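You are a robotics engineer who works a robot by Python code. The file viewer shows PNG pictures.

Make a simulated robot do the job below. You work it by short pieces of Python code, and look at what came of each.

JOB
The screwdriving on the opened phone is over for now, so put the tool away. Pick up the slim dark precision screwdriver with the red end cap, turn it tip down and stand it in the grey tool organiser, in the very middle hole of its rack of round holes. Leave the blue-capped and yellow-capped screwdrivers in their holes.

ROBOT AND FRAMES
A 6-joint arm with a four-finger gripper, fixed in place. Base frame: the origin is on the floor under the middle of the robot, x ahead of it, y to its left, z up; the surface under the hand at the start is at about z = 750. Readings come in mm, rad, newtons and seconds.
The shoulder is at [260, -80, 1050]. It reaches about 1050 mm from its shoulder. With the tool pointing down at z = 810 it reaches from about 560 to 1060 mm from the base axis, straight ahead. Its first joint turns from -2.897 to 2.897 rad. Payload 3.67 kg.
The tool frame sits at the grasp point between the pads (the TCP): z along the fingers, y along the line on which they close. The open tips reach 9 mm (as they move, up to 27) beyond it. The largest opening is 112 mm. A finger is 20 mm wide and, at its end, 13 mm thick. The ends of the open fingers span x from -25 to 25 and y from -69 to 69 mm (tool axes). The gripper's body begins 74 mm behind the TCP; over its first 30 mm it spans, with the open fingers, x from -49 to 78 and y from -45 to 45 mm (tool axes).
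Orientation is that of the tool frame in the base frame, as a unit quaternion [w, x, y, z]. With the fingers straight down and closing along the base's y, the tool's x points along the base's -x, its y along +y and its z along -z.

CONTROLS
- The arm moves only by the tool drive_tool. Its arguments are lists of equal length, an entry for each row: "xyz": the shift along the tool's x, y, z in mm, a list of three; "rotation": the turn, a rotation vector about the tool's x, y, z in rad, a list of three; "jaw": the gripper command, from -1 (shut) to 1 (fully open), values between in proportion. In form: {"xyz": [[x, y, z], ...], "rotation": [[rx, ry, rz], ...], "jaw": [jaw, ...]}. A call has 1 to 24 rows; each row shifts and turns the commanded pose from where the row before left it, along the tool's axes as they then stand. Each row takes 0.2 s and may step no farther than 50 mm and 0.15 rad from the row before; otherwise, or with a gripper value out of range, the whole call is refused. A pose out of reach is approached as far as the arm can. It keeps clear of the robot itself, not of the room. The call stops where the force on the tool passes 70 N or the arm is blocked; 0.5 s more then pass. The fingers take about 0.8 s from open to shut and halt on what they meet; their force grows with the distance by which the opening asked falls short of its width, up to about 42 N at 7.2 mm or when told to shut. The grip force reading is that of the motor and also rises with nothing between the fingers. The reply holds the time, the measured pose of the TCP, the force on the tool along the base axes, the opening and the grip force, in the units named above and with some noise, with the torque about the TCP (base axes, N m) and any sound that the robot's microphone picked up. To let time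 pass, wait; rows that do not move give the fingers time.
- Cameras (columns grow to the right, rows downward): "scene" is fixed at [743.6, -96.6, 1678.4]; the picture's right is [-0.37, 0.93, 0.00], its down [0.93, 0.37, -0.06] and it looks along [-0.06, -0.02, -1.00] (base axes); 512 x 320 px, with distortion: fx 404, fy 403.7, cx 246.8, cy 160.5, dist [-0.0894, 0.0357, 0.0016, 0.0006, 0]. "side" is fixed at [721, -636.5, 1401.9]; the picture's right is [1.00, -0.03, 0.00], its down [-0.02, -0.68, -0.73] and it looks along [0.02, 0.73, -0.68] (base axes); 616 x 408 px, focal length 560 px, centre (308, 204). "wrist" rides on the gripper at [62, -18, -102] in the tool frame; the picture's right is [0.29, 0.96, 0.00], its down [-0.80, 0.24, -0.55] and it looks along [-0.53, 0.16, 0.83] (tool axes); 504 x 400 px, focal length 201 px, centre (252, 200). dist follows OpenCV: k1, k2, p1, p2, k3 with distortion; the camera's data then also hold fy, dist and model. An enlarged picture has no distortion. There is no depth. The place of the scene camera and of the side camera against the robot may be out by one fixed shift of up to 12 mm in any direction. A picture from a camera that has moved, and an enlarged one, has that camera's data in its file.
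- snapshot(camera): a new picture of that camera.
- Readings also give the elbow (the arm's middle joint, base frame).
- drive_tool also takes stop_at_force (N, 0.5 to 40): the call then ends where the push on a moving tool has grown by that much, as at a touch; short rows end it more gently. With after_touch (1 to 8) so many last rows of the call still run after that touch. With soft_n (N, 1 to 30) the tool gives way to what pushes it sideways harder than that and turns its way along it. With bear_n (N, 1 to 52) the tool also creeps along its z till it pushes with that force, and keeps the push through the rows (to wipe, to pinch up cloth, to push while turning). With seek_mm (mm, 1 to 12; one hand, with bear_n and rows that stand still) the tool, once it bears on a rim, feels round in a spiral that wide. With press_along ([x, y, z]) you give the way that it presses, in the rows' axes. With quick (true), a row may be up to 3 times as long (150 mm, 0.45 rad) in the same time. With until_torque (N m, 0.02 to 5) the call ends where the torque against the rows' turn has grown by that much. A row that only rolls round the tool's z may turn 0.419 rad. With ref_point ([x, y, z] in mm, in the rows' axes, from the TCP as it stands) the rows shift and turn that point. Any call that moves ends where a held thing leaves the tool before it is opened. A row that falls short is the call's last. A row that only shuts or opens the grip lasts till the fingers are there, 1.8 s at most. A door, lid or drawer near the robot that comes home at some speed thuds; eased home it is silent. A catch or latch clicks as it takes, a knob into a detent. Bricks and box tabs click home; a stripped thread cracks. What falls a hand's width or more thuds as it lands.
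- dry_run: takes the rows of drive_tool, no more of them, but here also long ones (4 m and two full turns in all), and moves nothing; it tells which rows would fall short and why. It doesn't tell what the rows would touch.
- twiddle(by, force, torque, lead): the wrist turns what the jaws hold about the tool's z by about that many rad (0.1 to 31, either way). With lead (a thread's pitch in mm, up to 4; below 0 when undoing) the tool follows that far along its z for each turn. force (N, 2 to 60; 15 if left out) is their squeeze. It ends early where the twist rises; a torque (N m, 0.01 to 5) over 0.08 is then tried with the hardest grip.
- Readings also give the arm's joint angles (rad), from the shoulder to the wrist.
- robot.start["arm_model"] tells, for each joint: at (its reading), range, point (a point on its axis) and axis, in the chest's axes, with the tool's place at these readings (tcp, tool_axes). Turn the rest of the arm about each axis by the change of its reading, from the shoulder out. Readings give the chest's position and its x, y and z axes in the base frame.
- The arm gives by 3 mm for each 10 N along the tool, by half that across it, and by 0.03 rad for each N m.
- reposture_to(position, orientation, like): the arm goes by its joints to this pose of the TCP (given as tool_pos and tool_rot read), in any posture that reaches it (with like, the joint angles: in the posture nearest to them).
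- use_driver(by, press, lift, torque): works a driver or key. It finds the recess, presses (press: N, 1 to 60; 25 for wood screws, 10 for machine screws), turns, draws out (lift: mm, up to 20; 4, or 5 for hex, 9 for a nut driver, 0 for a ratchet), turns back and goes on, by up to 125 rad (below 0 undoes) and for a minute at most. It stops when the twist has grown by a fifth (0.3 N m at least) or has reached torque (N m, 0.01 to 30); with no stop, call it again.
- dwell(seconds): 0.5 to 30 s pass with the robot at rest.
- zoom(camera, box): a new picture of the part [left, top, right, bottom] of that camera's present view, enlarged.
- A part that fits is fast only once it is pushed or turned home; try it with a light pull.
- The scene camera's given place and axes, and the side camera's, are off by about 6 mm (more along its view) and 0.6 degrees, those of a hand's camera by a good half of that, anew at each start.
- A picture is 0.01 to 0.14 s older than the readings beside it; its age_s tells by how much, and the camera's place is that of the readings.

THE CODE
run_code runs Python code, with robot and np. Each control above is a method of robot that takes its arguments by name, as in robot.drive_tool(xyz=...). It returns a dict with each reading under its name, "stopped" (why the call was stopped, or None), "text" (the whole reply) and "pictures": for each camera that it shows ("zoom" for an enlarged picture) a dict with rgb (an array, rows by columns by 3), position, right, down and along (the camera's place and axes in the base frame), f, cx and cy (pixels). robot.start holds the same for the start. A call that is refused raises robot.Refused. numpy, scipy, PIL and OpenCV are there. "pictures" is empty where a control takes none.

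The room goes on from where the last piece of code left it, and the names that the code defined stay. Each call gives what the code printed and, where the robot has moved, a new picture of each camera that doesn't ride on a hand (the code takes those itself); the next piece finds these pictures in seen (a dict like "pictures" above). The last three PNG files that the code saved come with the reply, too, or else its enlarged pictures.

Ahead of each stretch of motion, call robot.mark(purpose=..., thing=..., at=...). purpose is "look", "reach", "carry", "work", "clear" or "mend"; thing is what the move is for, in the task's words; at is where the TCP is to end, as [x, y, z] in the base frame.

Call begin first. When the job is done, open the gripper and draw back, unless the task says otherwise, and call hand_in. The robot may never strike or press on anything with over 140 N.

Request:
begin()

```text
The code runs in /workdir/runs/start0.
time_s: 0.0
tool_pos: [514.3, 173.6, 991.0]
tool_rot: [0.0, 0.0, 1.0, 0.0]
wrist_force: [0.1, -0.6, 0.2]
wrist_torque: [0.0, 0.05, -0.02]
finger_gap: 112.0
gripper_force: 0.0
joint angles: [-0.981, 0.049, 0.0, 2.325, 0.0, 0.768, 0.981]
elbow: [295.3, -30.7, 1470.7]
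chest position: [261.5, -0.3, 1048.1]
chest axes: [[1.0, 0.0, -0.0012], [0.0, 1.0, -0.0002], [0.0012, 0.0002, 1.0]]
at 0 s; pictures: scene, side
```

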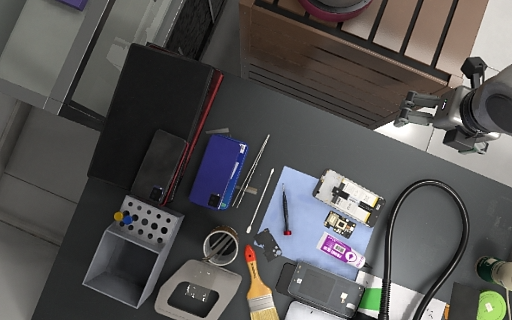

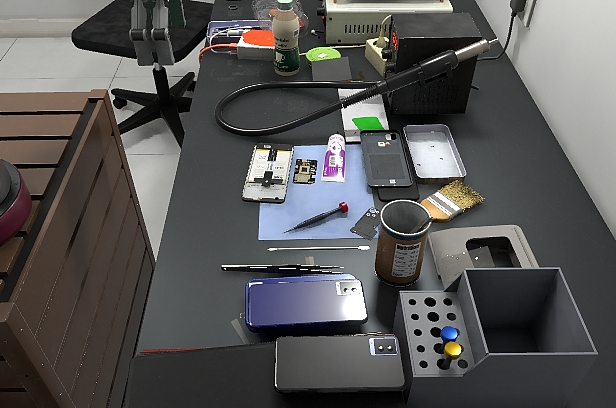

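```python
from PIL import Image
import json
print(robot.start.keys())
print(robot.start['arm_model'])
for k,v in robot.start['pictures'].items():
    print(k,{a:b for a,b in v.items() if a!='rgb'})
Z={}
def zoom(cam,box,name):
    r=robot.zoom(camera=cam,box=box)
    p=r['pictures']['zoom']
    Z[name]=p
    Image.fromarray(p['rgb']).save(name+'.png')
    print(name,p['rgb'].shape,{a:b for a,b in p.items() if a!='rgb'})
    return p
zoom('scene',[255,175,320,245],'sc_sd')
zoom('side',[275,190,360,245],'si_sd')
zoom('side',[390,275,490,385],'si_rack')
```

```text
dict_keys(['stopped', 'text', 'time_s', 'tool_pos', 'tool_rot', 'wrist_force', 'wrist_torque', 'finger_gap', 'gripper_force', 'joint angles', 'elbow', 'chest position', 'chest axes', 'pictures', 'arm_model'])
{'at': [-0.98018, 0.04904, 0.0, 2.32443, -0.00017, 0.76794, 0.98018], 'range': [[-2.86234, 2.86234], [-1.46608, 2.05949], [0.0, 0.0], [0.03491, 2.56563], [-2.86234, 2.86234], [-2.00713, 2.00713], [-3.00197, 3.00197]], 'point': [[-1.1, -80.2, -148.9], [-1.3, -80.2, 1.1], [2.0, -75.1, 128.1], [32.0, -29.8, 422.6], [94.7, 63.5, 364.0], [251.2, 172.7, 180.4], [251.3, 172.7, 110.4]], 'axis': [[0.0012, 0.0002, -1.0], [-0.8306, 0.5569, -0.0009], [0.0, 0.0, 0.0], [-0.8306, 0.5569, -0.0009], [0.3878, 0.5772, -0.7186], [-0.8307, 0.5568, -0.0011], [0.0015, 0.0002, -1.0]], 'slides': [False, False, False, False, False, False, False], 'tcp': [251.5, 172.7, -56.1], 'tool_axes': [[-1.0, -0.0001, -0.0015], [-0.0001, 1.0, 0.0002], [0.0015, 0.0002, -1.0]]}
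scene {'position': array([ 743.6,  -96.6, 1678.4]), 'right': array([-0.3723,  0.9281,  0.    ]), 'down': array([ 0.9263,  0.3716, -0.0627]), 'along': array([-0.0582, -0.0233, -0.998 ]), 'f': 404.0, 'cx': 246.8, 'cy': 160.5, 'fy': 403.7, 'dist': array([-0.0894,  0.0357,  0.0016,  0.0006,  0.    ]), 'model': 'radial', 'age_s': 0.027}
wrist {'position': array([ 452.6,  154.2, 1092. ]), 'right': array([-2.872e-01,  9.579e-01, -6.000e-04]), 'down': array([0.7983, 0.2397, 0.5526]), 'along': array([ 0.5295,  0.1583, -0.8335]), 'f': 200.6, 'cx': 252.0, 'cy': 200.0, 'age_s': 0.036}
side {'position': array([ 721. , -636.5, 1401.9]), 'right': array([ 0.9997, -0.0252,  0.    ]), 'down': array([-0.0172, -0.6831, -0.7301]), 'along': array([ 0.0184,  0.7299, -0.6834]), 'f': 560.5, 'cx': 308.0, 'cy': 204.0, 'age_s': 0.029}
sc_sd (320, 512, 3) {'position': array([ 743.6,  -96.6, 1678.4]), 'right': array([-0.3723,  0.9281,  0.    ]), 'down': array([ 0.9263,  0.3716, -0.0627]), 'along': array([-0.0582, -0.0233, -0.998 ]), 'f': 1832.9, 'cx': 70.1, 'cy': -65.9, 'age_s': 0.027}
si_sd (408, 616, 3) {'position': array([ 721. , -636.5, 1401.9]), 'right': array([ 0.9997, -0.0252,  0.    ]), 'down': array([-0.0172, -0.6831, -0.7301]), 'along': array([ 0.0184,  0.7299, -0.6834]), 'f': 4061.9, 'cx': 239.2, 'cy': 106.2, 'age_s': 0.029}
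si_rack (408, 616, 3) {'position': array([ 721. , -636.5, 1401.9]), 'right': array([ 0.9997, -0.0252,  0.    ]), 'down': array([-0.0172, -0.6831, -0.7301]), 'along': array([ 0.0184,  0.7299, -0.6834]), 'f': 2078.9, 'cx': -181.6, 'cy': -263.3, 'age_s': 0.029}
at 0 s; pictures: sc_sd.png, si_sd.png, si_rack.png
```

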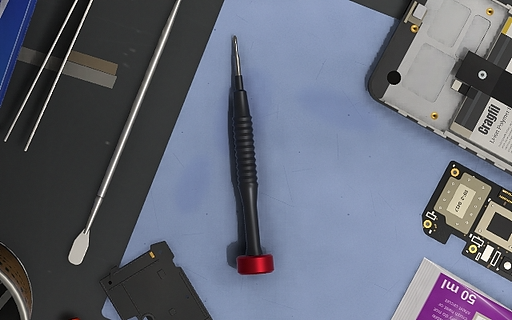

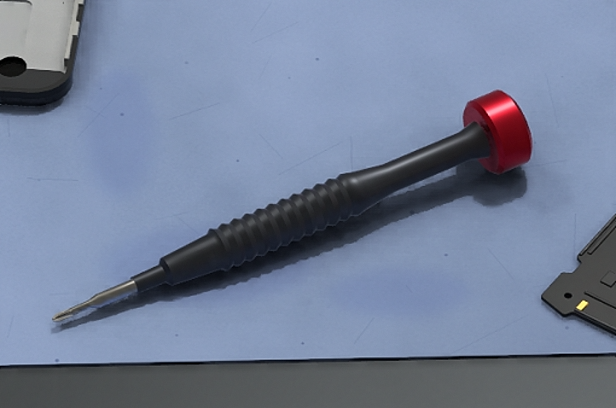

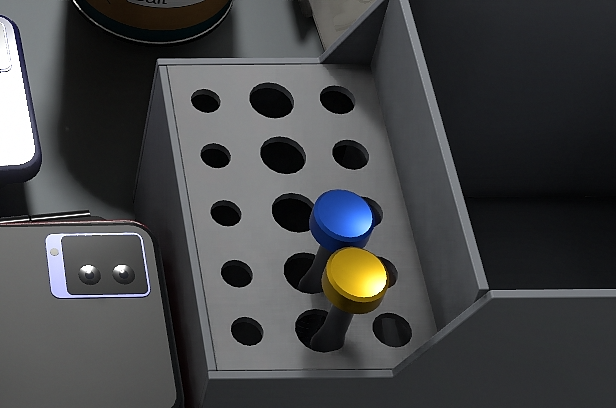

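```python
zoom('scene',[100,185,190,255],'sc_rack')
zoom('scene',[65,160,270,320],'sc_org')
zoom('side',[350,180,616,408],'si_org')
```

```text
sc_rack (320, 512, 3) {'position': array([ 743.6,  -96.6, 1678.4]), 'right': array([-0.3723,  0.9281,  0.    ]), 'down': array([ 0.9263,  0.3716, -0.0627]), 'along': array([-0.0582, -0.0233, -0.998 ]), 'f': 1810.6, 'cx': 717.8, 'cy': -110.1, 'age_s': 0.027}
sc_org (320, 512, 3) {'position': array([ 743.6,  -96.6, 1678.4]), 'right': array([-0.3723,  0.9281,  0.    ]), 'down': array([ 0.9263,  0.3716, -0.0627]), 'along': array([-0.0582, -0.0233, -0.998 ]), 'f': 785.5, 'cx': 415.0, 'cy': 1.1, 'age_s': 0.027}
si_org (408, 616, 3) {'position': array([ 721. , -636.5, 1401.9]), 'right': array([ 0.9997, -0.0252,  0.    ]), 'down': array([-0.0172, -0.6831, -0.7301]), 'along': array([ 0.0184,  0.7299, -0.6834]), 'f': 1003.0, 'cx': 64.8, 'cy': 42.9, 'age_s': 0.029}
at 0 s; pictures: sc_rack.png, sc_org.png, si_org.png
```

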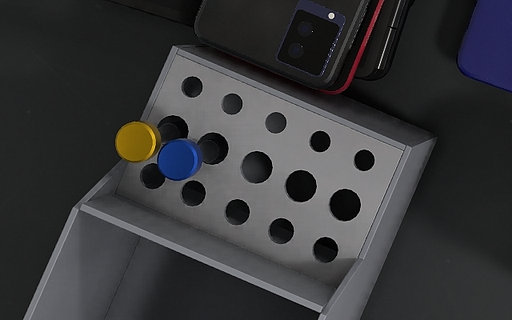

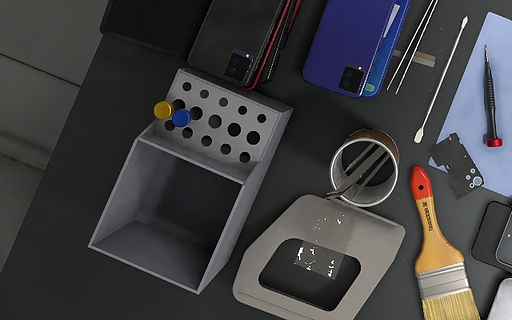

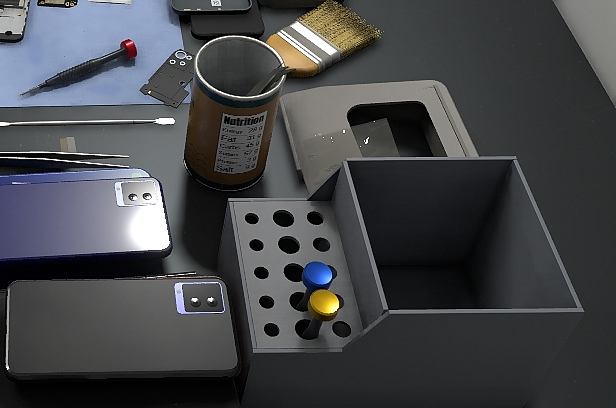

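```python
Image.fromarray(robot.start['pictures']['wrist']['rgb']).resize((1008,800)).save('w0.png')
zoom('scene',[380,40,512,170],'sc_grip')
zoom('side',[100,0,220,80],'si_grip')
```

```text
sc_grip (320, 512, 3) {'position': array([ 743.6,  -96.6, 1678.4]), 'right': array([-0.3723,  0.9281,  0.    ]), 'down': array([ 0.9263,  0.3716, -0.0627]), 'along': array([-0.0582, -0.0233, -0.998 ]), 'f': 954.6, 'cx': -144.1, 'cy': 297.3, 'age_s': 0.027}
si_grip (408, 616, 3) {'position': array([ 721. , -636.5, 1401.9]), 'right': array([ 0.9997, -0.0252,  0.    ]), 'down': array([-0.0172, -0.6831, -0.7301]), 'along': array([ 0.0184,  0.7299, -0.6834]), 'f': 2858.5, 'cx': 1062.8, 'cy': 1040.4, 'age_s': 0.029}
at 0 s; pictures: w0.png, sc_grip.png, si_grip.png
```

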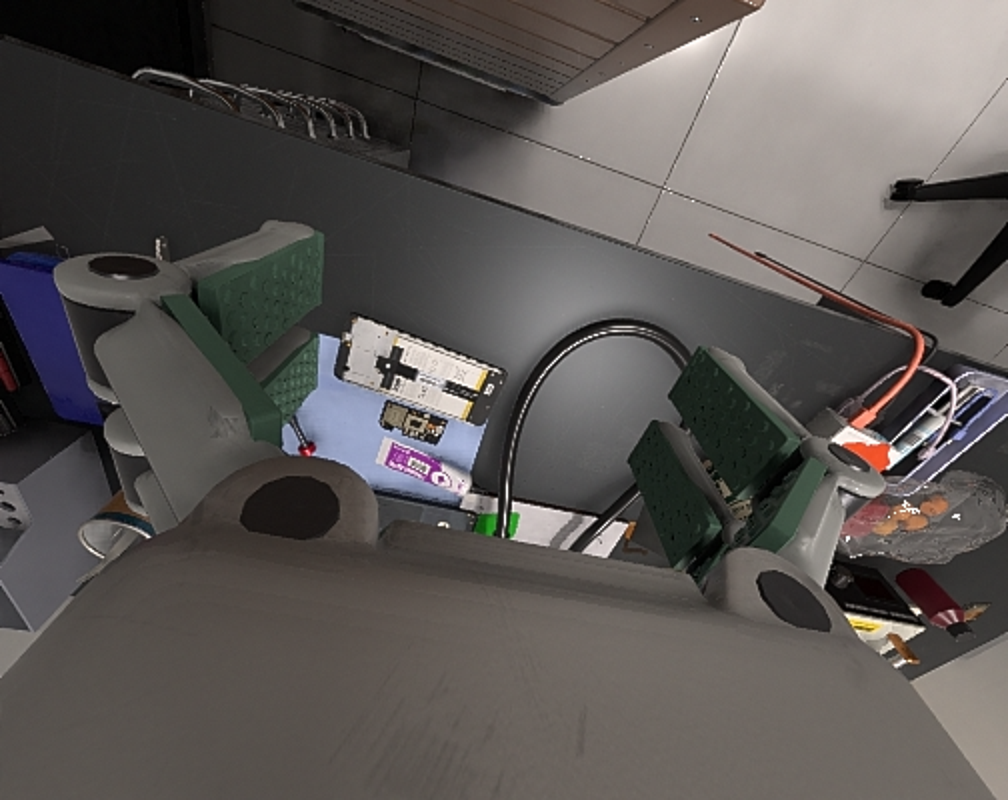

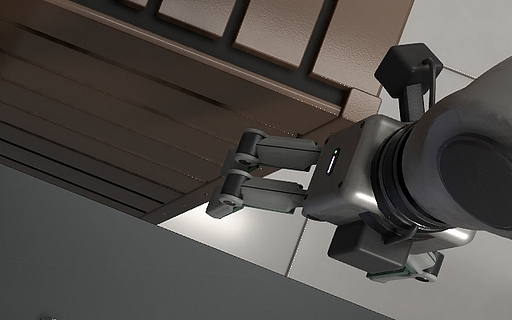

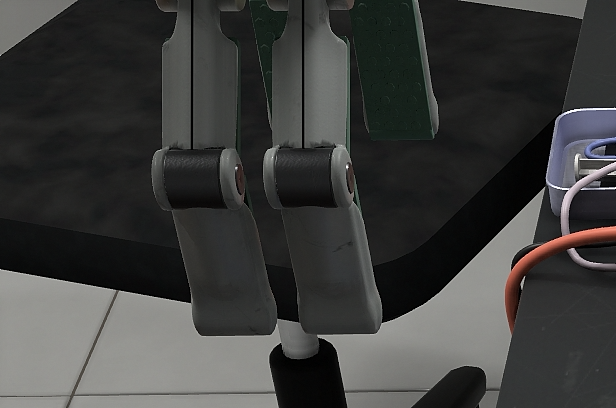

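```python
def ray(p,u,v):
    d=p['along']+p['right']*(u-p['cx'])/p['f']+p['down']*(v-p['cy'])/p['f']
    return np.array(p['position'],float),d/np.linalg.norm(d)
def tri(*obs):
    A=np.zeros((3,3));b=np.zeros(3);R=[]
    for p,u,v in obs:
        o,d=ray(p,u,v);M=np.eye(3)-np.outer(d,d);A+=M;b+=M@o;R.append((o,M))
    X=np.linalg.solve(A,b)
    return X,[float(np.linalg.norm(M@(X-o))) for o,M in R]
def onz(p,u,v,z):
    o,d=ray(p,u,v);return o+d*(z-o[2])/d[2]
def proj(p,X):
    d=np.array(X)-p['position'];z=d@p['along']
    return np.array([p['cx']+p['f']*(d@p['right'])/z,p['cy']+p['f']*(d@p['down'])/z])
np.set_printoptions(precision=2,suppress=True)
print('tip',tri((Z['sc_sd'],234,36),(Z['si_sd'],53,320)))
print('cap',tri((Z['sc_sd'],255.5,265),(Z['si_sd'],499,131)))
print('collar',tri((Z['sc_sd'],238,76),(Z['si_sd'],134,285)))
sc=[(364,160),(320,141),(275,122),(232,103),(191,86),(345,205),(300,186),(256.5,167),(325,250),(281,231),(152,175)]
si=[(205.5,100),(215.5,155),(226,213),(236.5,273),(247,331),(271.5,100),(283,155),(295,212),(337,99),(350,154),(392,329)]
for a,b in zip(sc,si): print(a,tri((Z['sc_rack'],*a),(Z['si_rack'],*b)))
print('blue',tri((Z['sc_rack'],178,160),(Z['si_rack'],342,213)))
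print('yellow',tri((Z['sc_rack'],135,142),(Z['si_rack'],357,272)))
for a,b in [((89,246),(582,310)),((197,293),(516,157)),((245,181),(344,158)),((137,138),(387,311)),((281,112),(229,199)),((179,69),(253,351))]:
    print('org',tri((Z['sc_org'],*a),(Z['si_org'],*b)))
print('can',tri((Z['sc_org'],363,173),(Z['si_org'],240,66)))
```

```text
tip (array([701.56, -23.28, 764.88]), [5.55683942679267, 5.556839426792661])
cap (array([802.07,  27.37, 771.35]), [5.661942262171554, 5.66194226217167])
collar (array([719.27, -14.21, 766.06]), [5.598121547345898, 5.598121547345687])
(364, 160) (array([ 864.95, -219.55,  843.87]), [5.155205013791726, 5.155205013791445])
(320, 141) (array([ 864.55, -241.53,  843.9 ]), [5.071414583732442, 5.071414583732216])
(275, 122) (array([ 864.16, -263.88,  844.31]), [5.097011178176483, 5.097011178176421])
(232, 103) (array([ 863.65, -285.52,  844.18]), [4.981124803630756, 4.9811248036307045])
(191, 86) (array([ 863.35, -305.82,  844.62]), [5.070148595970114, 5.070148595970005])
(345, 205) (array([ 887.02, -219.74,  843.43]), [5.223377234688804, 5.223377234688546])
(300, 186) (array([ 886.61, -242.03,  843.88]), [5.264560930775772, 5.264560930775864])
(256.5, 167) (array([ 886.17, -263.79,  843.95]), [5.145986289146951, 5.145986289147187])
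(325, 250) (array([ 908.89, -220.2 ,  843.92]), [5.4247130018990655, 5.424713001899181])
(281, 231) (array([ 908.52, -242.12,  843.83]), [5.371883615167896, 5.371883615167621])
(152, 175) (array([ 907.14, -306.34,  844.81]), [5.129872799174431, 5.129872799174439])
blue (array([ 889.47, -289.22,  881.02]), [5.256729765943273, 5.256729765943142])
yellow (array([ 889.31, -309.56,  881.56]), [5.1240481092125965, 5.124048109212355])
org (array([1037.64, -322.45,  886.79]), [5.341366159347796, 5.341366159348073])
org (array([1039.73, -205.83,  887.45]), [5.165213315549679, 5.165213315550187])
org (array([ 922.67, -204.45,  887.87]), [4.002639326446977, 4.002639326446506])
org (array([ 922.69, -320.5 ,  887.09]), [5.153918319519668, 5.153918319519541])
org (array([ 851.45, -203.04,  844.28]), [4.869036024478321, 4.869036024478327])
org (array([ 849.5 , -320.2 ,  844.68]), [5.198816171330758, 5.198816171331036])
can (array([872.72, -98.73, 871.72]), [5.713846439362225, 5.7138464393622534])
at 0 s; pictures: none, as the robot has not moved
```

```python
zoom('wrist',[90,100,190,230],'w0_L')
zoom('wrist',[300,160,420,290],'w0_R')
zoom('wrist',[135,150,260,255],'w0_mat')
for n in ['w0_L','w0_R','w0_mat']:
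    Image.fromarray(Z[n]['rgb']).resize((1008,800),Image.LANCZOS).save(n+'.png')
```

```text
w0_L (400, 504, 3) {'position': array([ 452.6,  154.2, 1092. ]), 'right': array([-0.29,  0.96, -0.  ]), 'down': array([0.8 , 0.24, 0.55]), 'along': array([ 0.53,  0.16, -0.83]), 'f': 617.2, 'cx': 596.6, 'cy': 307.7, 'age_s': 0.036}
w0_R (400, 504, 3) {'position': array([ 452.6,  154.2, 1092. ]), 'right': array([-0.29,  0.96, -0.  ]), 'down': array([0.8 , 0.24, 0.55]), 'along': array([ 0.53,  0.16, -0.83]), 'f': 617.2, 'cx': -80.3, 'cy': 123.1, 'age_s': 0.036}
w0_mat (400, 504, 3) {'position': array([ 452.6,  154.2, 1092. ]), 'right': array([-0.29,  0.96, -0.  ]), 'down': array([0.8 , 0.24, 0.55]), 'along': array([ 0.53,  0.16, -0.83]), 'f': 764.2, 'cx': 459.6, 'cy': 190.5, 'age_s': 0.036}
at 0 s; pictures: w0_L.png, w0_R.png, w0_mat.png
```

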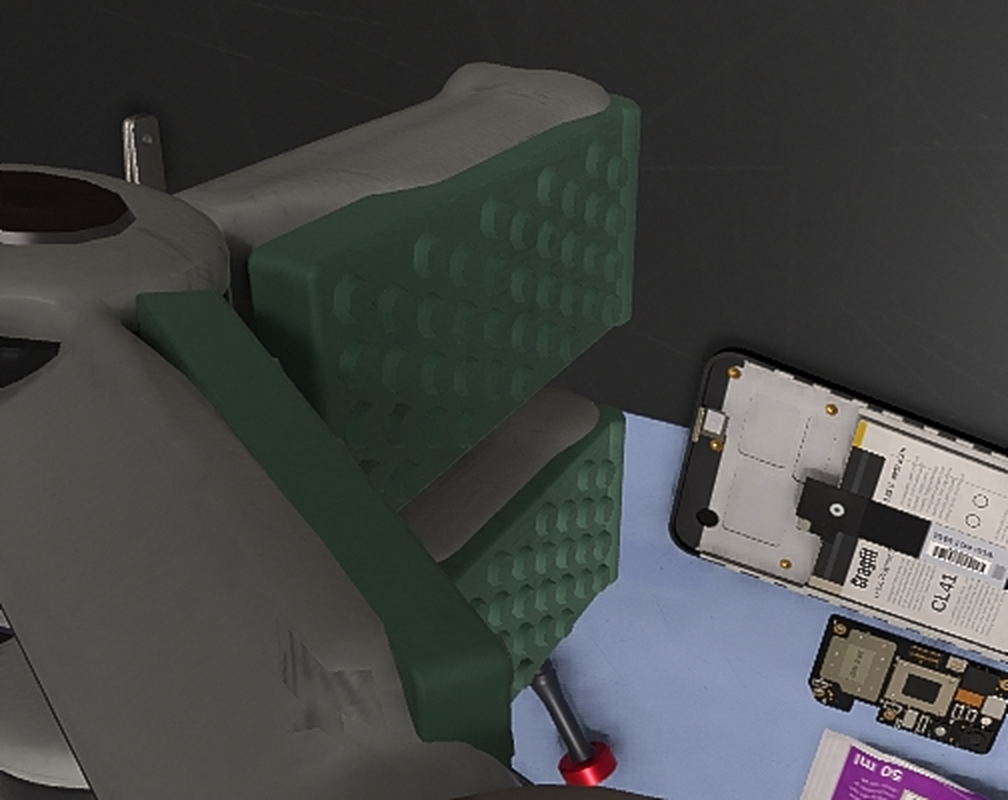

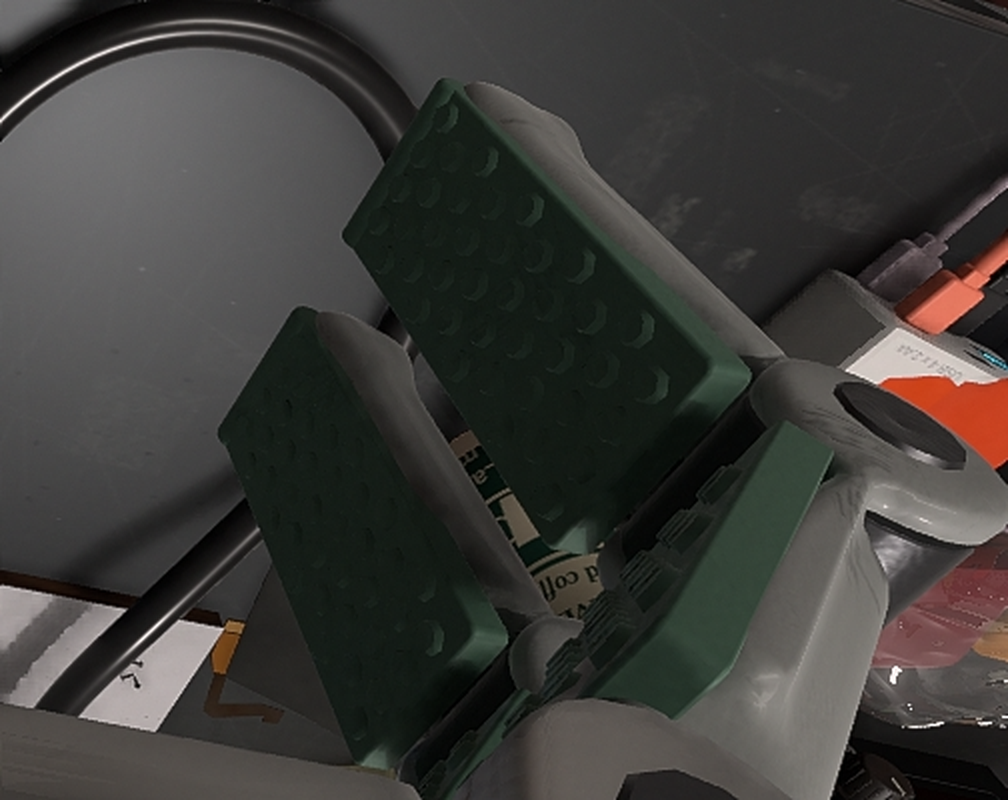

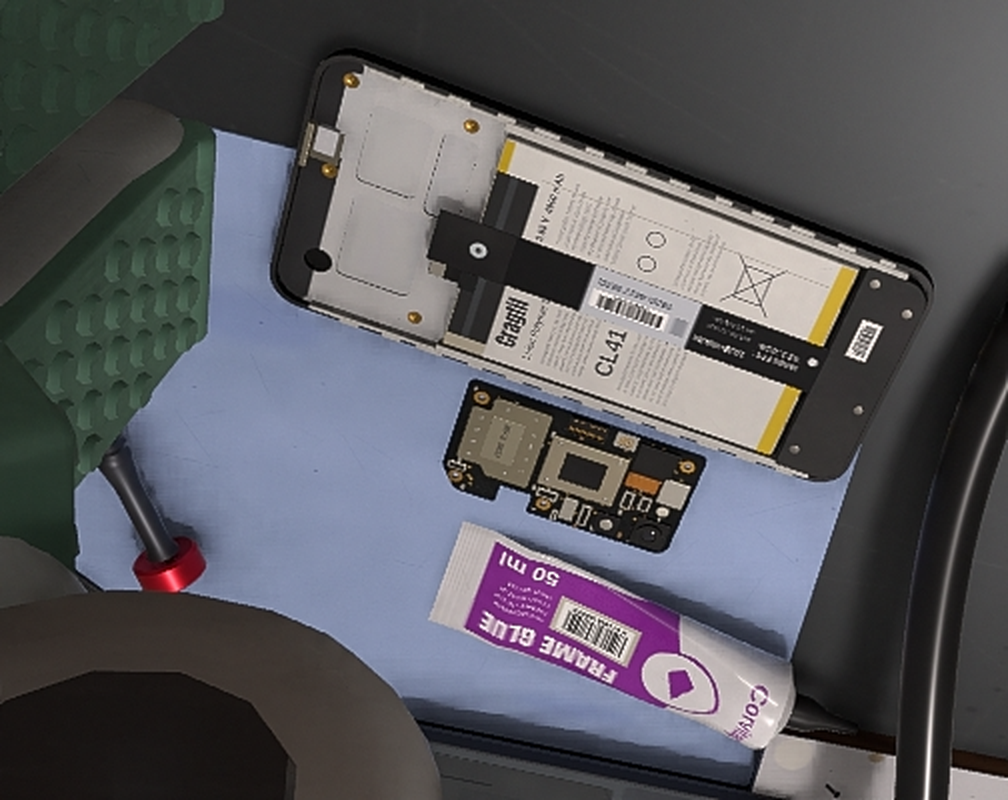

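```python
from scipy.spatial.transform import Rotation as Rot
def Rq(q): return Rot.from_quat([q[1],q[2],q[3],q[0]]).as_matrix()
def big(n,s=2):
    im=Image.fromarray(Z[n]['rgb']);im.resize((im.width*s,im.height*s),Image.LANCZOS).save(n+'.png')
P0=np.array(robot.start['tool_pos']);R0=Rq(robot.start['tool_rot'])
print(robot.start['tool_rot'])
for y,n in [(-56,'w0_L'),(56,'w0_R')]:
    for x in (25,5,-5,-25):
        X=P0+R0@np.array([x,y,9.])
        print(x,y,proj(Z[n],X)*2,'side',proj(Z['si_grip'],X),'scene',proj(Z['sc_grip'],X))
zoom('scene',[270,160,400,270],'sc_mat');big('sc_mat')
zoom('side',[235,130,365,220],'si_mat');big('si_mat')
zoom('wrist',[0,215,100,320],'w0_org');big('w0_org')
```

```text
[0.0, 0.0, 1.0, 0.0]
25 -56 [659.55 143.53] side [202.85 338.49] scene [253.38 145.21]
5 -56 [647.13 356.67] side [271.8  337.62] scene [243.94 170.09]
-5 -56 [641.74 449.27] side [306.25 337.19] scene [239.2  182.56]
-25 -56 [632.25 612.16] side [375.11 336.32] scene [229.71 207.56]
25 56 [458.85 111.63] side [270.87 162.17] scene [396.17 201.22]
5 56 [356.71 269.76] side [333.64 161.44] scene [386.92 226.29]
-5 56 [311.48 339.79] side [365.   161.08] scene [382.29 238.85]
-25 56 [230.63 464.96] side [427.69 160.36] scene [373.   264.04]
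sc_mat (320, 512, 3) {'position': array([ 743.6,  -96.6, 1678.4]), 'right': array([-0.37,  0.93,  0.  ]), 'down': array([ 0.93,  0.37, -0.06]), 'along': array([-0.06, -0.02, -1.  ]), 'f': 1155.2, 'cx': 0.1, 'cy': 1.7, 'age_s': 0.027}
si_mat (408, 616, 3) {'position': array([ 721. , -636.5, 1401.9]), 'right': array([ 1.  , -0.03,  0.  ]), 'down': array([-0.02, -0.68, -0.73]), 'along': array([ 0.02,  0.73, -0.68]), 'f': 2540.9, 'cx': 344.3, 'cy': 335.5, 'age_s': 0.029}
w0_org (400, 504, 3) {'position': array([ 452.6,  154.2, 1092. ]), 'right': array([-0.29,  0.96, -0.  ]), 'down': array([0.8 , 0.24, 0.55]), 'along': array([ 0.53,  0.16, -0.83]), 'f': 764.2, 'cx': 960.0, 'cy': -57.1, 'age_s': 0.036}
at 0 s; pictures: sc_mat.png, si_mat.png, w0_org.png
```

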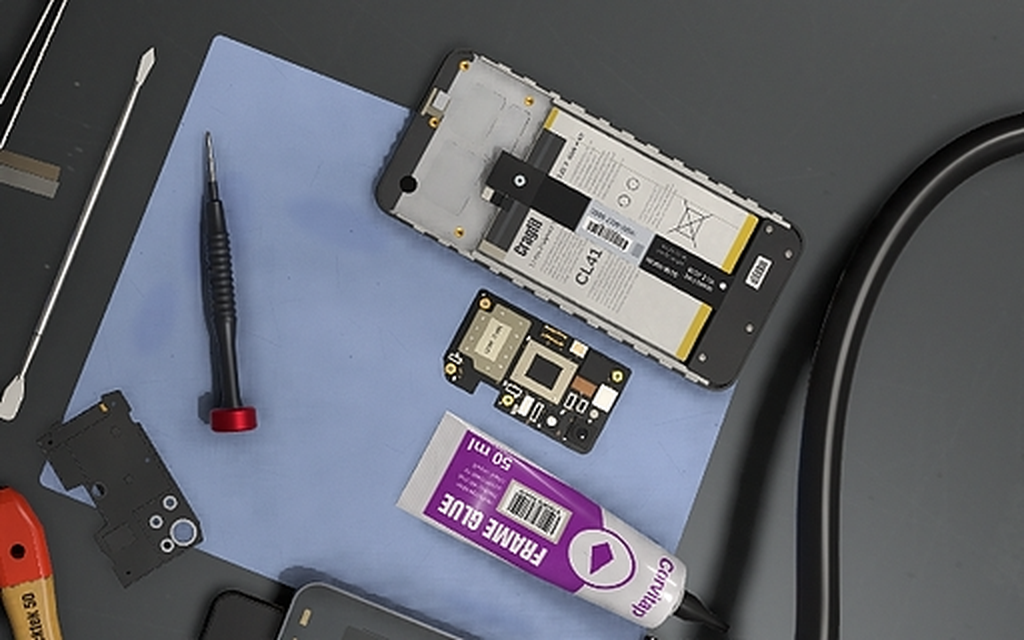

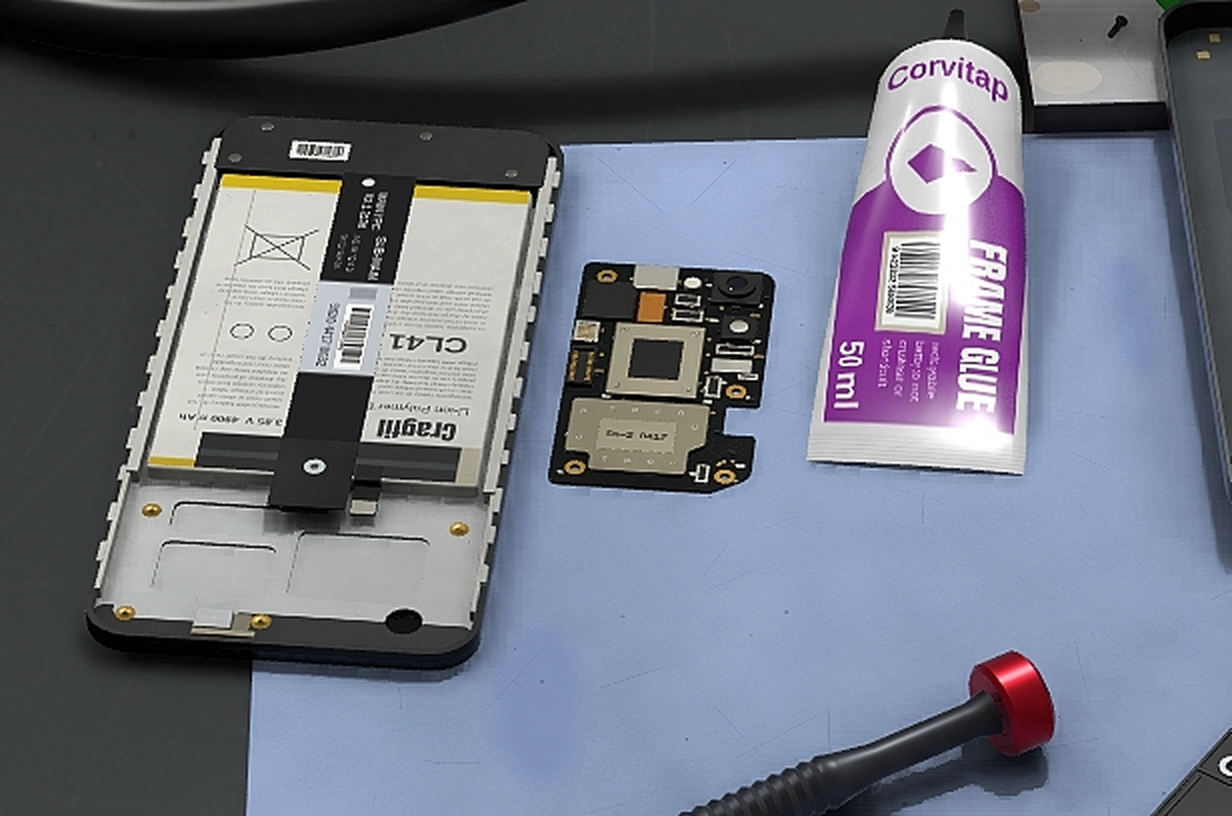

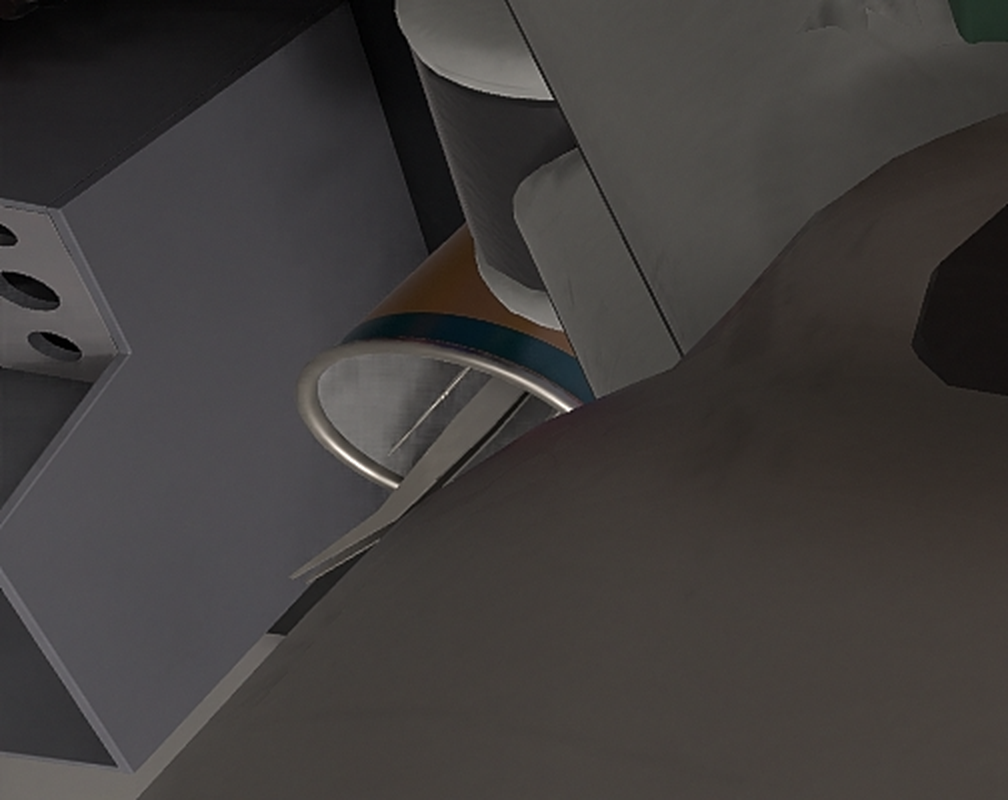

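```python
np.set_printoptions(precision=4,suppress=True)
for i in range(3):
    r=robot.snapshot(camera='wrist')
    print({k:v for k,v in r.items() if k not in('pictures',)})
    print({a:b for a,b in r['pictures']['wrist'].items() if a!='rgb'})
np.set_printoptions(precision=2,suppress=True)
```

```text
{'stopped': None, 'text': 'taken', 'taken': ''}
{'position': array([ 452.6,  154.2, 1092. ]), 'right': array([-0.2872,  0.9579, -0.0006]), 'down': array([0.7983, 0.2397, 0.5526]), 'along': array([ 0.5295,  0.1583, -0.8335]), 'f': 200.6, 'cx': 252.0, 'cy': 200.0, 'age_s': 0.036}
{'stopped': None, 'text': 'taken', 'taken': ''}
{'position': array([ 452.6,  154.2, 1092. ]), 'right': array([-0.2872,  0.9579, -0.0006]), 'down': array([0.7983, 0.2397, 0.5526]), 'along': array([ 0.5295,  0.1583, -0.8335]), 'f': 200.6, 'cx': 252.0, 'cy': 200.0, 'age_s': 0.036}
{'stopped': None, 'text': 'taken', 'taken': ''}
{'position': array([ 452.6,  154.2, 1092. ]), 'right': array([-0.2872,  0.9579, -0.0006]), 'down': array([0.7983, 0.2397, 0.5526]), 'along': array([ 0.5295,  0.1583, -0.8335]), 'f': 200.6, 'cx': 252.0, 'cy': 200.0, 'age_s': 0.036}
at 0 s; pictures: none, as the robot has not moved
```

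```python
from scipy.optimize import least_squares
OBS=[]  # (point, picture, u, v)
def add(pic,s,**kw):
    for k,(u,v) in kw.items(): OBS.append((k,pic,(u+0.5)/s,(v+0.5)/s))
add('sc_mat',2,s1=(464,66),s2=(529,101),s3=(434,122),s4=(459,232),dot=(519.5,180.5),dot2=(722.5,286),b1=(485,303),b2=(617,376),b3=(451,369),b4=(508,400),g1=(447,411),g2=(396,506),cap=(233.5,419),p1=(769,229),p2=(788,254),p3=(749,328),p4=(702,357))
add('si_mat',2,s1=(125,612),s2=(151,510),s3=(261,622),s4=(458,528),dot=(314,466),dot2=(368.5,182.5),b1=(574,467),b2=(607,275),b3=(724,476),b4=(735,391),g1=(807,459),g2=(1026,473),cap=(1012,703),p1=(235,158),p2=(267,127),p3=(426,135),p4=(511,174))
add('w0_mat',2,s1=(350,80),s2=(471,126),s3=(329,170),s4=(414,317),dot=(478,250),dot2=(812,362),b1=(481,397),b2=(687,466),b3=(456,476),b4=(544,503),g1=(463,522),g2=(429,619),cap=(169,565),p1=(876,284),p2=(907,314),p3=(858,410),p4=(794,449))
for i,(a,b) in enumerate(zip(sc,si)):
    add('sc_rack',1,**{'h%d'%i:a});add('si_rack',1,**{'h%d'%i:b})
add('w0_org',2,h5=(28,290),h8=(55,346),o1=(133,771),o4=(60,208))
for i,(a,b) in enumerate([((89,246),(582,310)),((197,293),(516,157)),((245,181),(344,158)),((137,138),(387,311)),((281,112),(229,199)),((179,69),(253,351))]):
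    if i==2: continue
    add('sc_org',1,**{'o%d'%i:a});add('si_org',1,**{'o%d'%i:b})
add('sc_sd',1,tip=(234,36),collar=(238,76));add('si_sd',1,tip=(53,320),collar=(134,285))
add('sc_rack',1,blue=(178,160),yellow=(135,142));add('si_rack',1,blue=(342,213),yellow=(357,272))
# finger corners in the tool frame
KN=[]  # (pic,u,v,toolpoint,pose index, sigma px)
POSE={0:(P0,R0)}
def kn(pic,s,pi,sig,*L):
    for t,(u,v) in L: KN.append((pic,(u+.5)/s,(v+.5)/s,np.array(t,float),pi,sig))
kn('w0_L',2,0,3,((25,-56,9),(641,104)),((5,-56,9),(631,322)),((-5,-56,9),(626,414)),((-25,-56,9),(617,581)))
kn('w0_R',2,0,3,((25,56,9),(441,77)),((5,56,9),(340,237)),((-5,56,9),(298,306)),((-25,56,9),(216,436)))
kn('si_grip',1,0,3,((-5,56,9),(368,139)),((-25,56,9),(433,139)))
def camof(pic): return 0 if pic.startswith('sc') else 1 if pic.startswith('si') else 2
def corr(pic,x,p=None):
    p=dict(Z[pic] if p is None else p);c=camof(pic)
    M=np.array([p['right'],p['down'],p['along']]).T
    d=x[6*c:6*c+6]
    p['position']=np.array(p['position'])+M@d[:3]+(x[18:21] if c<2 else 0)
    M=M@Rot.from_rotvec(d[3:]/1000).as_matrix()
    p['right'],p['down'],p['along']=M.T
    return p
def BA(verbose=True):
    global XC,PT
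    names=sorted({o[0] for o in OBS})
    names=[n for n in names if sum(o[0]==n for o in OBS)>1]
    X0=[tri(*[(Z[p],u,v) for k,p,u,v in OBS if k==n])[0] for n in names]
    idx={n:i for i,n in enumerate(names)}
    sig=np.array([4,4,7,7,7,7]*2+[2,2,3,4,4,4]+[5,5,5])
    O=[o for o in OBS if o[0] in idx]
    def f(x):
        C={p:corr(p,x) for p in {o[1] for o in O}|{k[0] for k in KN}}
        X=x[21:].reshape(-1,3);r=[x[:21]/sig]
        for k,p,u,v in O: r.append((proj(C[p],X[idx[k]])-[u,v])/0.7)
        for p,u,v,t,pi,s in KN: r.append((proj(C[p],POSE[pi][0]+POSE[pi][1]@t)-[u,v])/s)
        # rack top is level
        zs=np.array([X[idx['h%d'%i]][2] for i in range(11)]);r.append((zs-zs.mean())/0.3)
        return np.concatenate(r)
    s=least_squares(f,np.r_[np.zeros(21),np.ravel(X0)],loss='soft_l1')
    XC=s.x[:21];PT={n:s.x[21:].reshape(-1,3)[i] for n,i in idx.items()}
    cov=np.linalg.inv(s.jac.T@s.jac);sd=np.sqrt(np.diag(cov))
    if verbose:
        print(XC.reshape(-1,3));print('rms',np.sqrt(np.mean(s.fun**2)))
        for n in names: print(n,PT[n],sd[21:].reshape(-1,3)[idx[n]])
        res=s.fun[21:21+2*len(O)].reshape(-1,2)*0.7
        print([(o[:2],r.round(1)) for o,r in zip(O,res) if np.abs(r).max()>1.5])
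        print(s.fun[21+2*len(O):-11].reshape(-1,2))
BA()
```

```text
[[ 2.12 -1.13  2.79]
 [ 7.66  6.97 -1.39]
 [-0.02  2.12  1.63]
 [ 0.8   0.01  2.54]
 [ 1.33  2.69 -0.34]
 [-5.58  1.58  0.25]
 [-3.4   0.66 -6.24]]
rms 0.32850920516763593
b1 [714.39 109.97 750.15] [1.82 1.07 2.08]
b2 [721.6  168.75 750.36] [1.84 1.05 2.08]
b3 [743.45 106.78 749.98] [1.98 1.12 2.14]
b4 [746.35 132.18 749.94] [1.98 1.1  2.13]
blue [ 882.15 -285.41  866.88] [2.99 3.06 2.37]
cap [793.31  33.   757.89] [2.28 1.38 2.22]
collar [710.26  -8.04 752.43] [1.87 1.55 2.18]
dot [664.64 104.04 756.76] [1.57 1.   1.98]
dot2 [673.36 192.93 756.46] [1.57 0.98 1.97]
g1 [759.58 110.97 750.27] [2.06 1.15 2.16]
g2 [801.63 106.01 749.72] [2.3  1.23 2.25]
h0 [ 857.42 -215.15  829.65] [2.78 2.65 2.37]
h1 [ 857.03 -237.27  829.63] [2.81 2.77 2.38]
h10 [ 899.97 -302.45  829.79] [3.14 3.17 2.43]
h2 [ 856.67 -259.67  829.72] [2.83 2.9  2.38]
h3 [ 856.17 -281.5   829.65] [2.86 3.03 2.39]
h4 [ 855.87 -301.85  829.76] [2.88 3.15 2.4 ]
h5 [ 879.56 -215.46  829.42] [2.92 2.65 2.36]
h6 [ 879.16 -237.85  829.61] [2.94 2.79 2.39]
h7 [ 878.75 -259.74  829.6 ] [2.96 2.91 2.39]
h8 [ 901.51 -216.02  829.73] [3.05 2.67 2.39]
h9 [ 901.15 -238.02  829.58] [3.07 2.8  2.4 ]
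o0 [1031.52 -319.    871.65] [3.97 3.37 2.88]
o1 [1034.07 -201.38  872.17] [3.81 2.7  2.66]
o3 [ 915.95 -316.76  872.19] [3.25 3.29 2.59]
o4 [ 844.41 -197.87  828.9 ] [2.71 2.54 2.25]
o5 [ 842.07 -316.14  829.33] [2.85 3.27 2.62]
p1 [645.72 202.49 756.1 ] [1.45 0.96 1.94]
p2 [651.99 212.67 756.25] [1.48 0.98 1.94]
p3 [684.89 208.64 756.4 ] [1.63 1.02 1.99]
p4 [702.48 195.32 756.19] [1.72 1.03 2.01]
s1 [630.03  68.16 752.47] [1.45 1.06 1.99]
s2 [633.49  97.17 752.4 ] [1.45 0.98 1.97]
s3 [655.53  65.17 752.08] [1.56 1.1  2.02]
s4 [692.16  90.04 752.54] [1.72 1.08 2.04]
tip [692.42 -17.12 751.27] [1.8  1.58 2.18]
yellow [ 882.04 -305.85  867.32] [3.01 3.18 2.38]
[]
[[ 0.08  0.14]
 [-0.01 -0.16]
 [ 0.06  0.14]
 [ 0.21 -0.21]
 [ 0.05  0.09]
 [ 0.06  0.07]
 [-0.39  0.36]
 [-0.03 -0.24]
 [ 0.1  -0.  ]
 [-0.54 -0.29]]
at 0 s; pictures: none, as the robot has not moved
```

```python
AM=robot.start['arm_model'];CP=np.array(robot.start['chest position']);CA=np.array(robot.start['chest axes']).T
JI=[0,1,3,4,5,6]
def fk(q,all=False):
    R=np.eye(3);t=np.zeros(3);pts=[]
    for i in JI:
        a=np.array(AM['axis'][i]);a/=np.linalg.norm(a);p=np.array(AM['point'][i])
        pts.append(CP+CA@(R@p+t))
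        Ri=Rot.from_rotvec(a*(q[i]-AM['at'][i])).as_matrix()
        t=R@(p-Ri@p)+t;R=R@Ri
    P=CP+CA@(R@np.array(AM['tcp'])+t);RR=CA@R@np.array(AM['tool_axes']).T
    return (P,RR,pts) if all else (P,RR)
def ik(P,R,q0):
    def f(x):
        q=np.zeros(7);q[JI]=x;p,r=fk(q)
        return np.r_[p-P,300*Rot.from_matrix(r@R.T).as_rotvec()]
    s=least_squares(f,np.array(q0)[JI]);q=np.zeros(7);q[JI]=s.x
    return q,np.linalg.norm(s.fun)
UP=np.array([0,0,1.])
def Rgrasp(t,tilt):
    t=np.array([t[0],t[1],0.]);t/=np.linalg.norm(t);a=np.radians(tilt)
    z=-np.cos(a)*UP+np.sin(a)*t;x=np.cos(a)*t+np.sin(a)*UP
    return np.array([x,np.cross(z,x),z]).T
def Rins(phi,th):
    h=np.array([np.cos(np.radians(phi)),-np.sin(np.radians(phi)),0]);a=np.radians(th)
    z=np.cos(a)*h-np.sin(a)*UP;x=-np.sin(a)*h-np.cos(a)*UP
    return np.array([x,np.cross(z,x),z]).T
q0=np.array(robot.start['joint angles'])
tdir=PT['tip']-PT['cap'];print(np.linalg.norm(tdir),tdir/np.linalg.norm(tdir))
ct=np.array([-19.5,0,21.5])
for tilt in (30,35,40,45,50):
    R=Rgrasp(tdir,tilt);P=PT['cap']-R@ct
    print(tilt,P,ik(P,R,q0),ik(P+[0,0,60],R,q0)[0],ik(P+[0,0,120],R,q0)[0])
for phi in (0,30,45,60,75,90):
    R=Rins(phi,45);P=PT['h7']+[0,0,34]-R@ct
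    print(phi,P,ik(P,R,q0),ik(P+[0,0,100],R,q0)[0])
```

```text
112.84377477915714 [-0.89 -0.44 -0.06]
30 [787.81  30.27 786.26] (array([-0.36,  0.98,  0.  ,  1.46, -0.05,  1.22, -0.07]), np.float64(1.5670148071174837e-13)) [-0.36  0.89  0.    1.47 -0.05  1.31 -0.08] [-0.36  0.8   0.    1.46 -0.05  1.41 -0.08]
35 [790.04  31.38 786.69] (array([-0.36,  1.04,  0.  ,  1.37, -0.06,  1.34, -0.07]), np.float64(1.5386138005718779e-12)) [-0.36  0.94  0.    1.38 -0.06  1.42 -0.07] [-0.36  0.86  0.    1.38 -0.06  1.52 -0.08]
40 [792.31  32.5  786.89] (array([-0.36,  1.1 ,  0.  ,  1.28, -0.06,  1.47, -0.07]), np.float64(3.0179880833243053e-13)) [-0.36  1.    0.    1.3  -0.06  1.54 -0.07] [-0.36  0.91  0.    1.29 -0.06  1.63 -0.08]
45 [794.57  33.62 786.88] (array([-0.37,  1.16,  0.  ,  1.18, -0.07,  1.59, -0.07]), np.float64(3.143550247834132e-13)) [-0.37  1.06  0.    1.21 -0.07  1.66 -0.07] [-0.37  0.97  0.    1.21 -0.07  1.74 -0.08]
50 [796.83  34.75 786.65] (array([-0.37,  1.22,  0.  ,  1.08, -0.07,  1.71, -0.07]), np.float64(8.212507242528051e-14)) [-0.37  1.12  0.    1.12 -0.07  1.77 -0.07] [-0.37  1.04  0.    1.13 -0.07  1.85 -0.08]
0 [ 849.76 -259.74  865.02] (array([ 0.26,  0.62,  0.  ,  2.22, -0.39, -0.5 ,  0.16]), np.float64(3.4847093829661e-13)) [ 0.28  0.4   0.    2.24 -0.65 -0.33  0.42]
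30 [ 853.64 -245.24  865.02] (array([ 0.09,  0.63,  0.  ,  1.99,  0.95, -0.37, -0.6 ]), np.float64(2.272783012706896e-13)) [ 0.31  0.4   0.    2.23 -2.61  0.3   2.79]
45 [ 858.25 -239.24  865.02] (array([ 0.18,  0.64,  0.  ,  2.22, -2.29,  0.57,  2.83]), np.float64(4.2548790686365537e-13)) [ 0.14  0.43  0.    2.23 -1.95  0.48  2.49]
60 [ 864.26 -234.63  865.02] (array([ 0.05,  0.68,  0.  ,  2.13, -1.79,  0.66,  2.68]), np.float64(2.282723366331256e-13)) [ 0.01  0.5   0.    2.12 -1.5   0.66  2.35]
75 [ 871.25 -231.73  865.02] (array([-0.04,  0.75,  0.  ,  1.98, -1.36,  0.78,  2.55]), np.float64(2.309775792188754e-13)) [-0.07  0.58  0.    1.95 -1.17  0.85  2.3 ]
90 [ 878.75 -230.75  865.02] (array([-0.08,  0.83,  0.  ,  1.77, -1.04,  0.95,  2.47]), np.float64(3.3176026620910053e-13)) [-0.09  0.68  0.    1.74 -0.94  1.06  2.29]
at 0 s; pictures: none, as the robot has not moved
```

```python
LAST=robot.start
def cur(): return np.array(LAST['tool_pos'],float),Rq(LAST['tool_rot'])
def rows_from(poses,start=None):
    P,R=start or cur();xyz=[];rot=[]
    for p,r in poses:
        xyz.append((R.T@(p-P)).tolist());rot.append(Rot.from_matrix(R.T@r).as_rotvec().tolist());P,R=p,r
    return xyz,rot
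def ease(n): return (1-np.cos(np.pi*np.arange(1,n+1)/n))/2
def slerp(Ra,Rb,s): return Ra@Rot.from_rotvec(s*Rot.from_matrix(Ra.T@Rb).as_rotvec()).as_matrix()
def line(Pb,Rb,n,start=None):
    Pa,Ra=start or cur();return [(Pa+(Pb-Pa)*s,slerp(Ra,Rb,s)) for s in ease(n)]
def jaw(mm): return float(np.clip(mm/56-1,-1,1))
def go(poses,jaws,start=None,**kw):
    global LAST
    xyz,rot=rows_from(poses,start)
    if np.isscalar(jaws): jaws=[jaws]*len(xyz)
    LAST=robot.drive_tool(xyz=xyz,rotation=rot,jaw=[float(j) for j in jaws],**kw)
    print(LAST['text']);return LAST
RG=Rgrasp(tdir,45);PG=PT['cap']-RG@ct
Ppre=PG+[0,0,45]
poses=line(Ppre,RG,14)
xyz,rot=rows_from(poses);J=[jaw(112+(42-112)*s) for s in np.minimum(1,np.arange(1,15)/10)]
print(robot.dry_run(xyz=xyz,rotation=rot,jaw=J)['text'])
robot.mark(purpose='reach',thing='slim dark precision screwdriver with the red end cap',at=PG.tolist())
go(poses,J);CMD=(Ppre,RG)
print(Ppre,Rot.from_matrix(cur()[1]@RG.T).as_rotvec()*1000, LAST['pictures'].keys())
POSE[1]=cur()
Z['w1']=robot.snapshot(camera='wrist')['pictures']['wrist'];big('w1')
```

```text
every row is in reach
time_s: 3.8
tool_pos: [794.7, 30.2, 832.6]
tool_rot: [-0.373, -0.21, 0.899, -0.087]
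wrist_force: [-0.9, -0.7, 0.4]
wrist_torque: [-0.04, 0.01, 0.0]
finger_gap: 41.7
gripper_force: 0.2
joint angles: [-0.361, 1.073, 0.0, 1.216, -0.066, 1.632, -0.072]
elbow: [627.9, 59.7, 1216.6]
joints allow a turn about the tool's z of: [2.967, -2.793]
chest position: [261.4, 1.2, 1048.5]
chest axes: [[1.0, 0.0, -0.0018], [0.0, 1.0, -0.0002], [0.0018, 0.0002, 1.0]]
[794.57  33.62 831.88] [-0.29  1.11 -2.16] dict_keys([])
at 4 s; pictures: scene, side, w1.png
```

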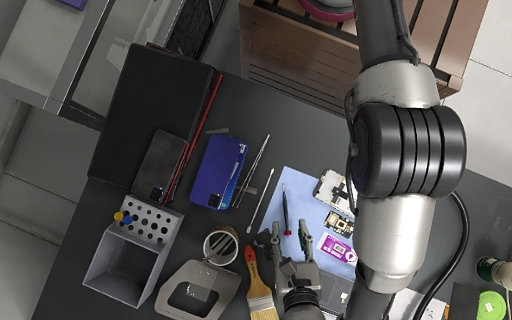

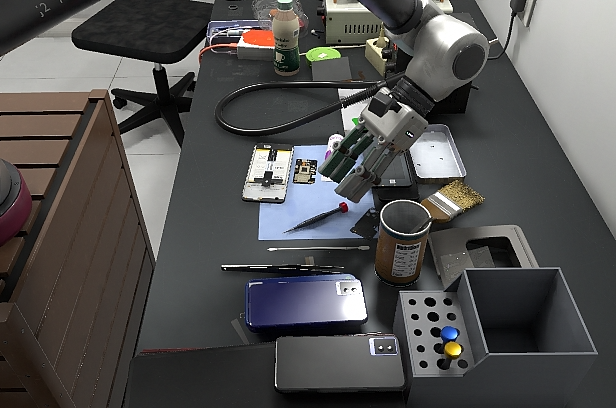

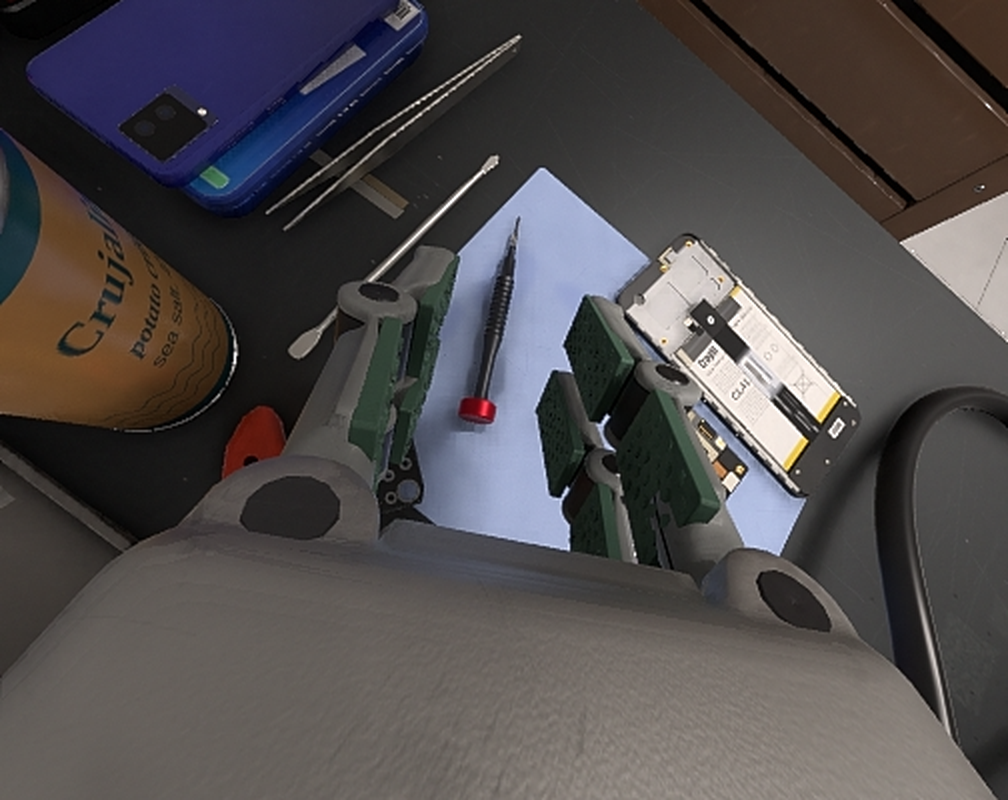

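```python
p=Z['w1'];P,R=cur()
print('cam in tool',R.T@(p['position']-P), 'start',R0.T@(robot.start['pictures']['wrist']['position']-P0))
print('fk',fk(LAST['joint angles'])[0],fk(q0)[0])
np.set_printoptions(precision=4)
print(R.T@np.array([p['right'],p['down'],p['along']]).T)
np.set_printoptions(precision=2)
zoom('wrist',[190,75,390,235],'w1_a');big('w1_a')
zoom('side',[300,140,400,225],'si_1');big('si_1')
zoom('scene',[255,200,335,265],'sc_1');big('sc_1')
```

```text
cam in tool [  59.89  -17.49 -103.79] start [  61.7  -19.4 -101. ]
fk [793.52  30.49 834.93] [512.54 172.37 991.5 ]
[[ 0.2877 -0.7965 -0.5319]
 [ 0.9577  0.2382  0.1614]
 [-0.0019 -0.5558  0.8314]]
w1_a (400, 504, 3) {'position': array([830.4,  28.3, 948.3]), 'right': array([-0.61,  0.77,  0.21]), 'down': array([ 0.75,  0.64, -0.17]), 'along': array([-0.26,  0.05, -0.96]), 'f': 501.5, 'cx': 157.0, 'cy': 312.5, 'age_s': 0.036}
si_1 (408, 616, 3) {'position': array([ 721. , -636.5, 1401.9]), 'right': array([ 1.  , -0.03,  0.  ]), 'down': array([-0.02, -0.68, -0.73]), 'along': array([ 0.02,  0.73, -0.68]), 'f': 2690.3, 'cx': 106.4, 'cy': 307.2, 'age_s': 0.029}
sc_1 (320, 512, 3) {'position': array([ 743.6,  -96.6, 1678.4]), 'right': array([-0.37,  0.93,  0.  ]), 'down': array([ 0.93,  0.37, -0.06]), 'along': array([-0.06, -0.02, -1.  ]), 'f': 1963.3, 'cx': 19.8, 'cy': -192.3, 'age_s': 0.027}
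at 4 s; pictures: w1_a.png, si_1.png, sc_1.png
```

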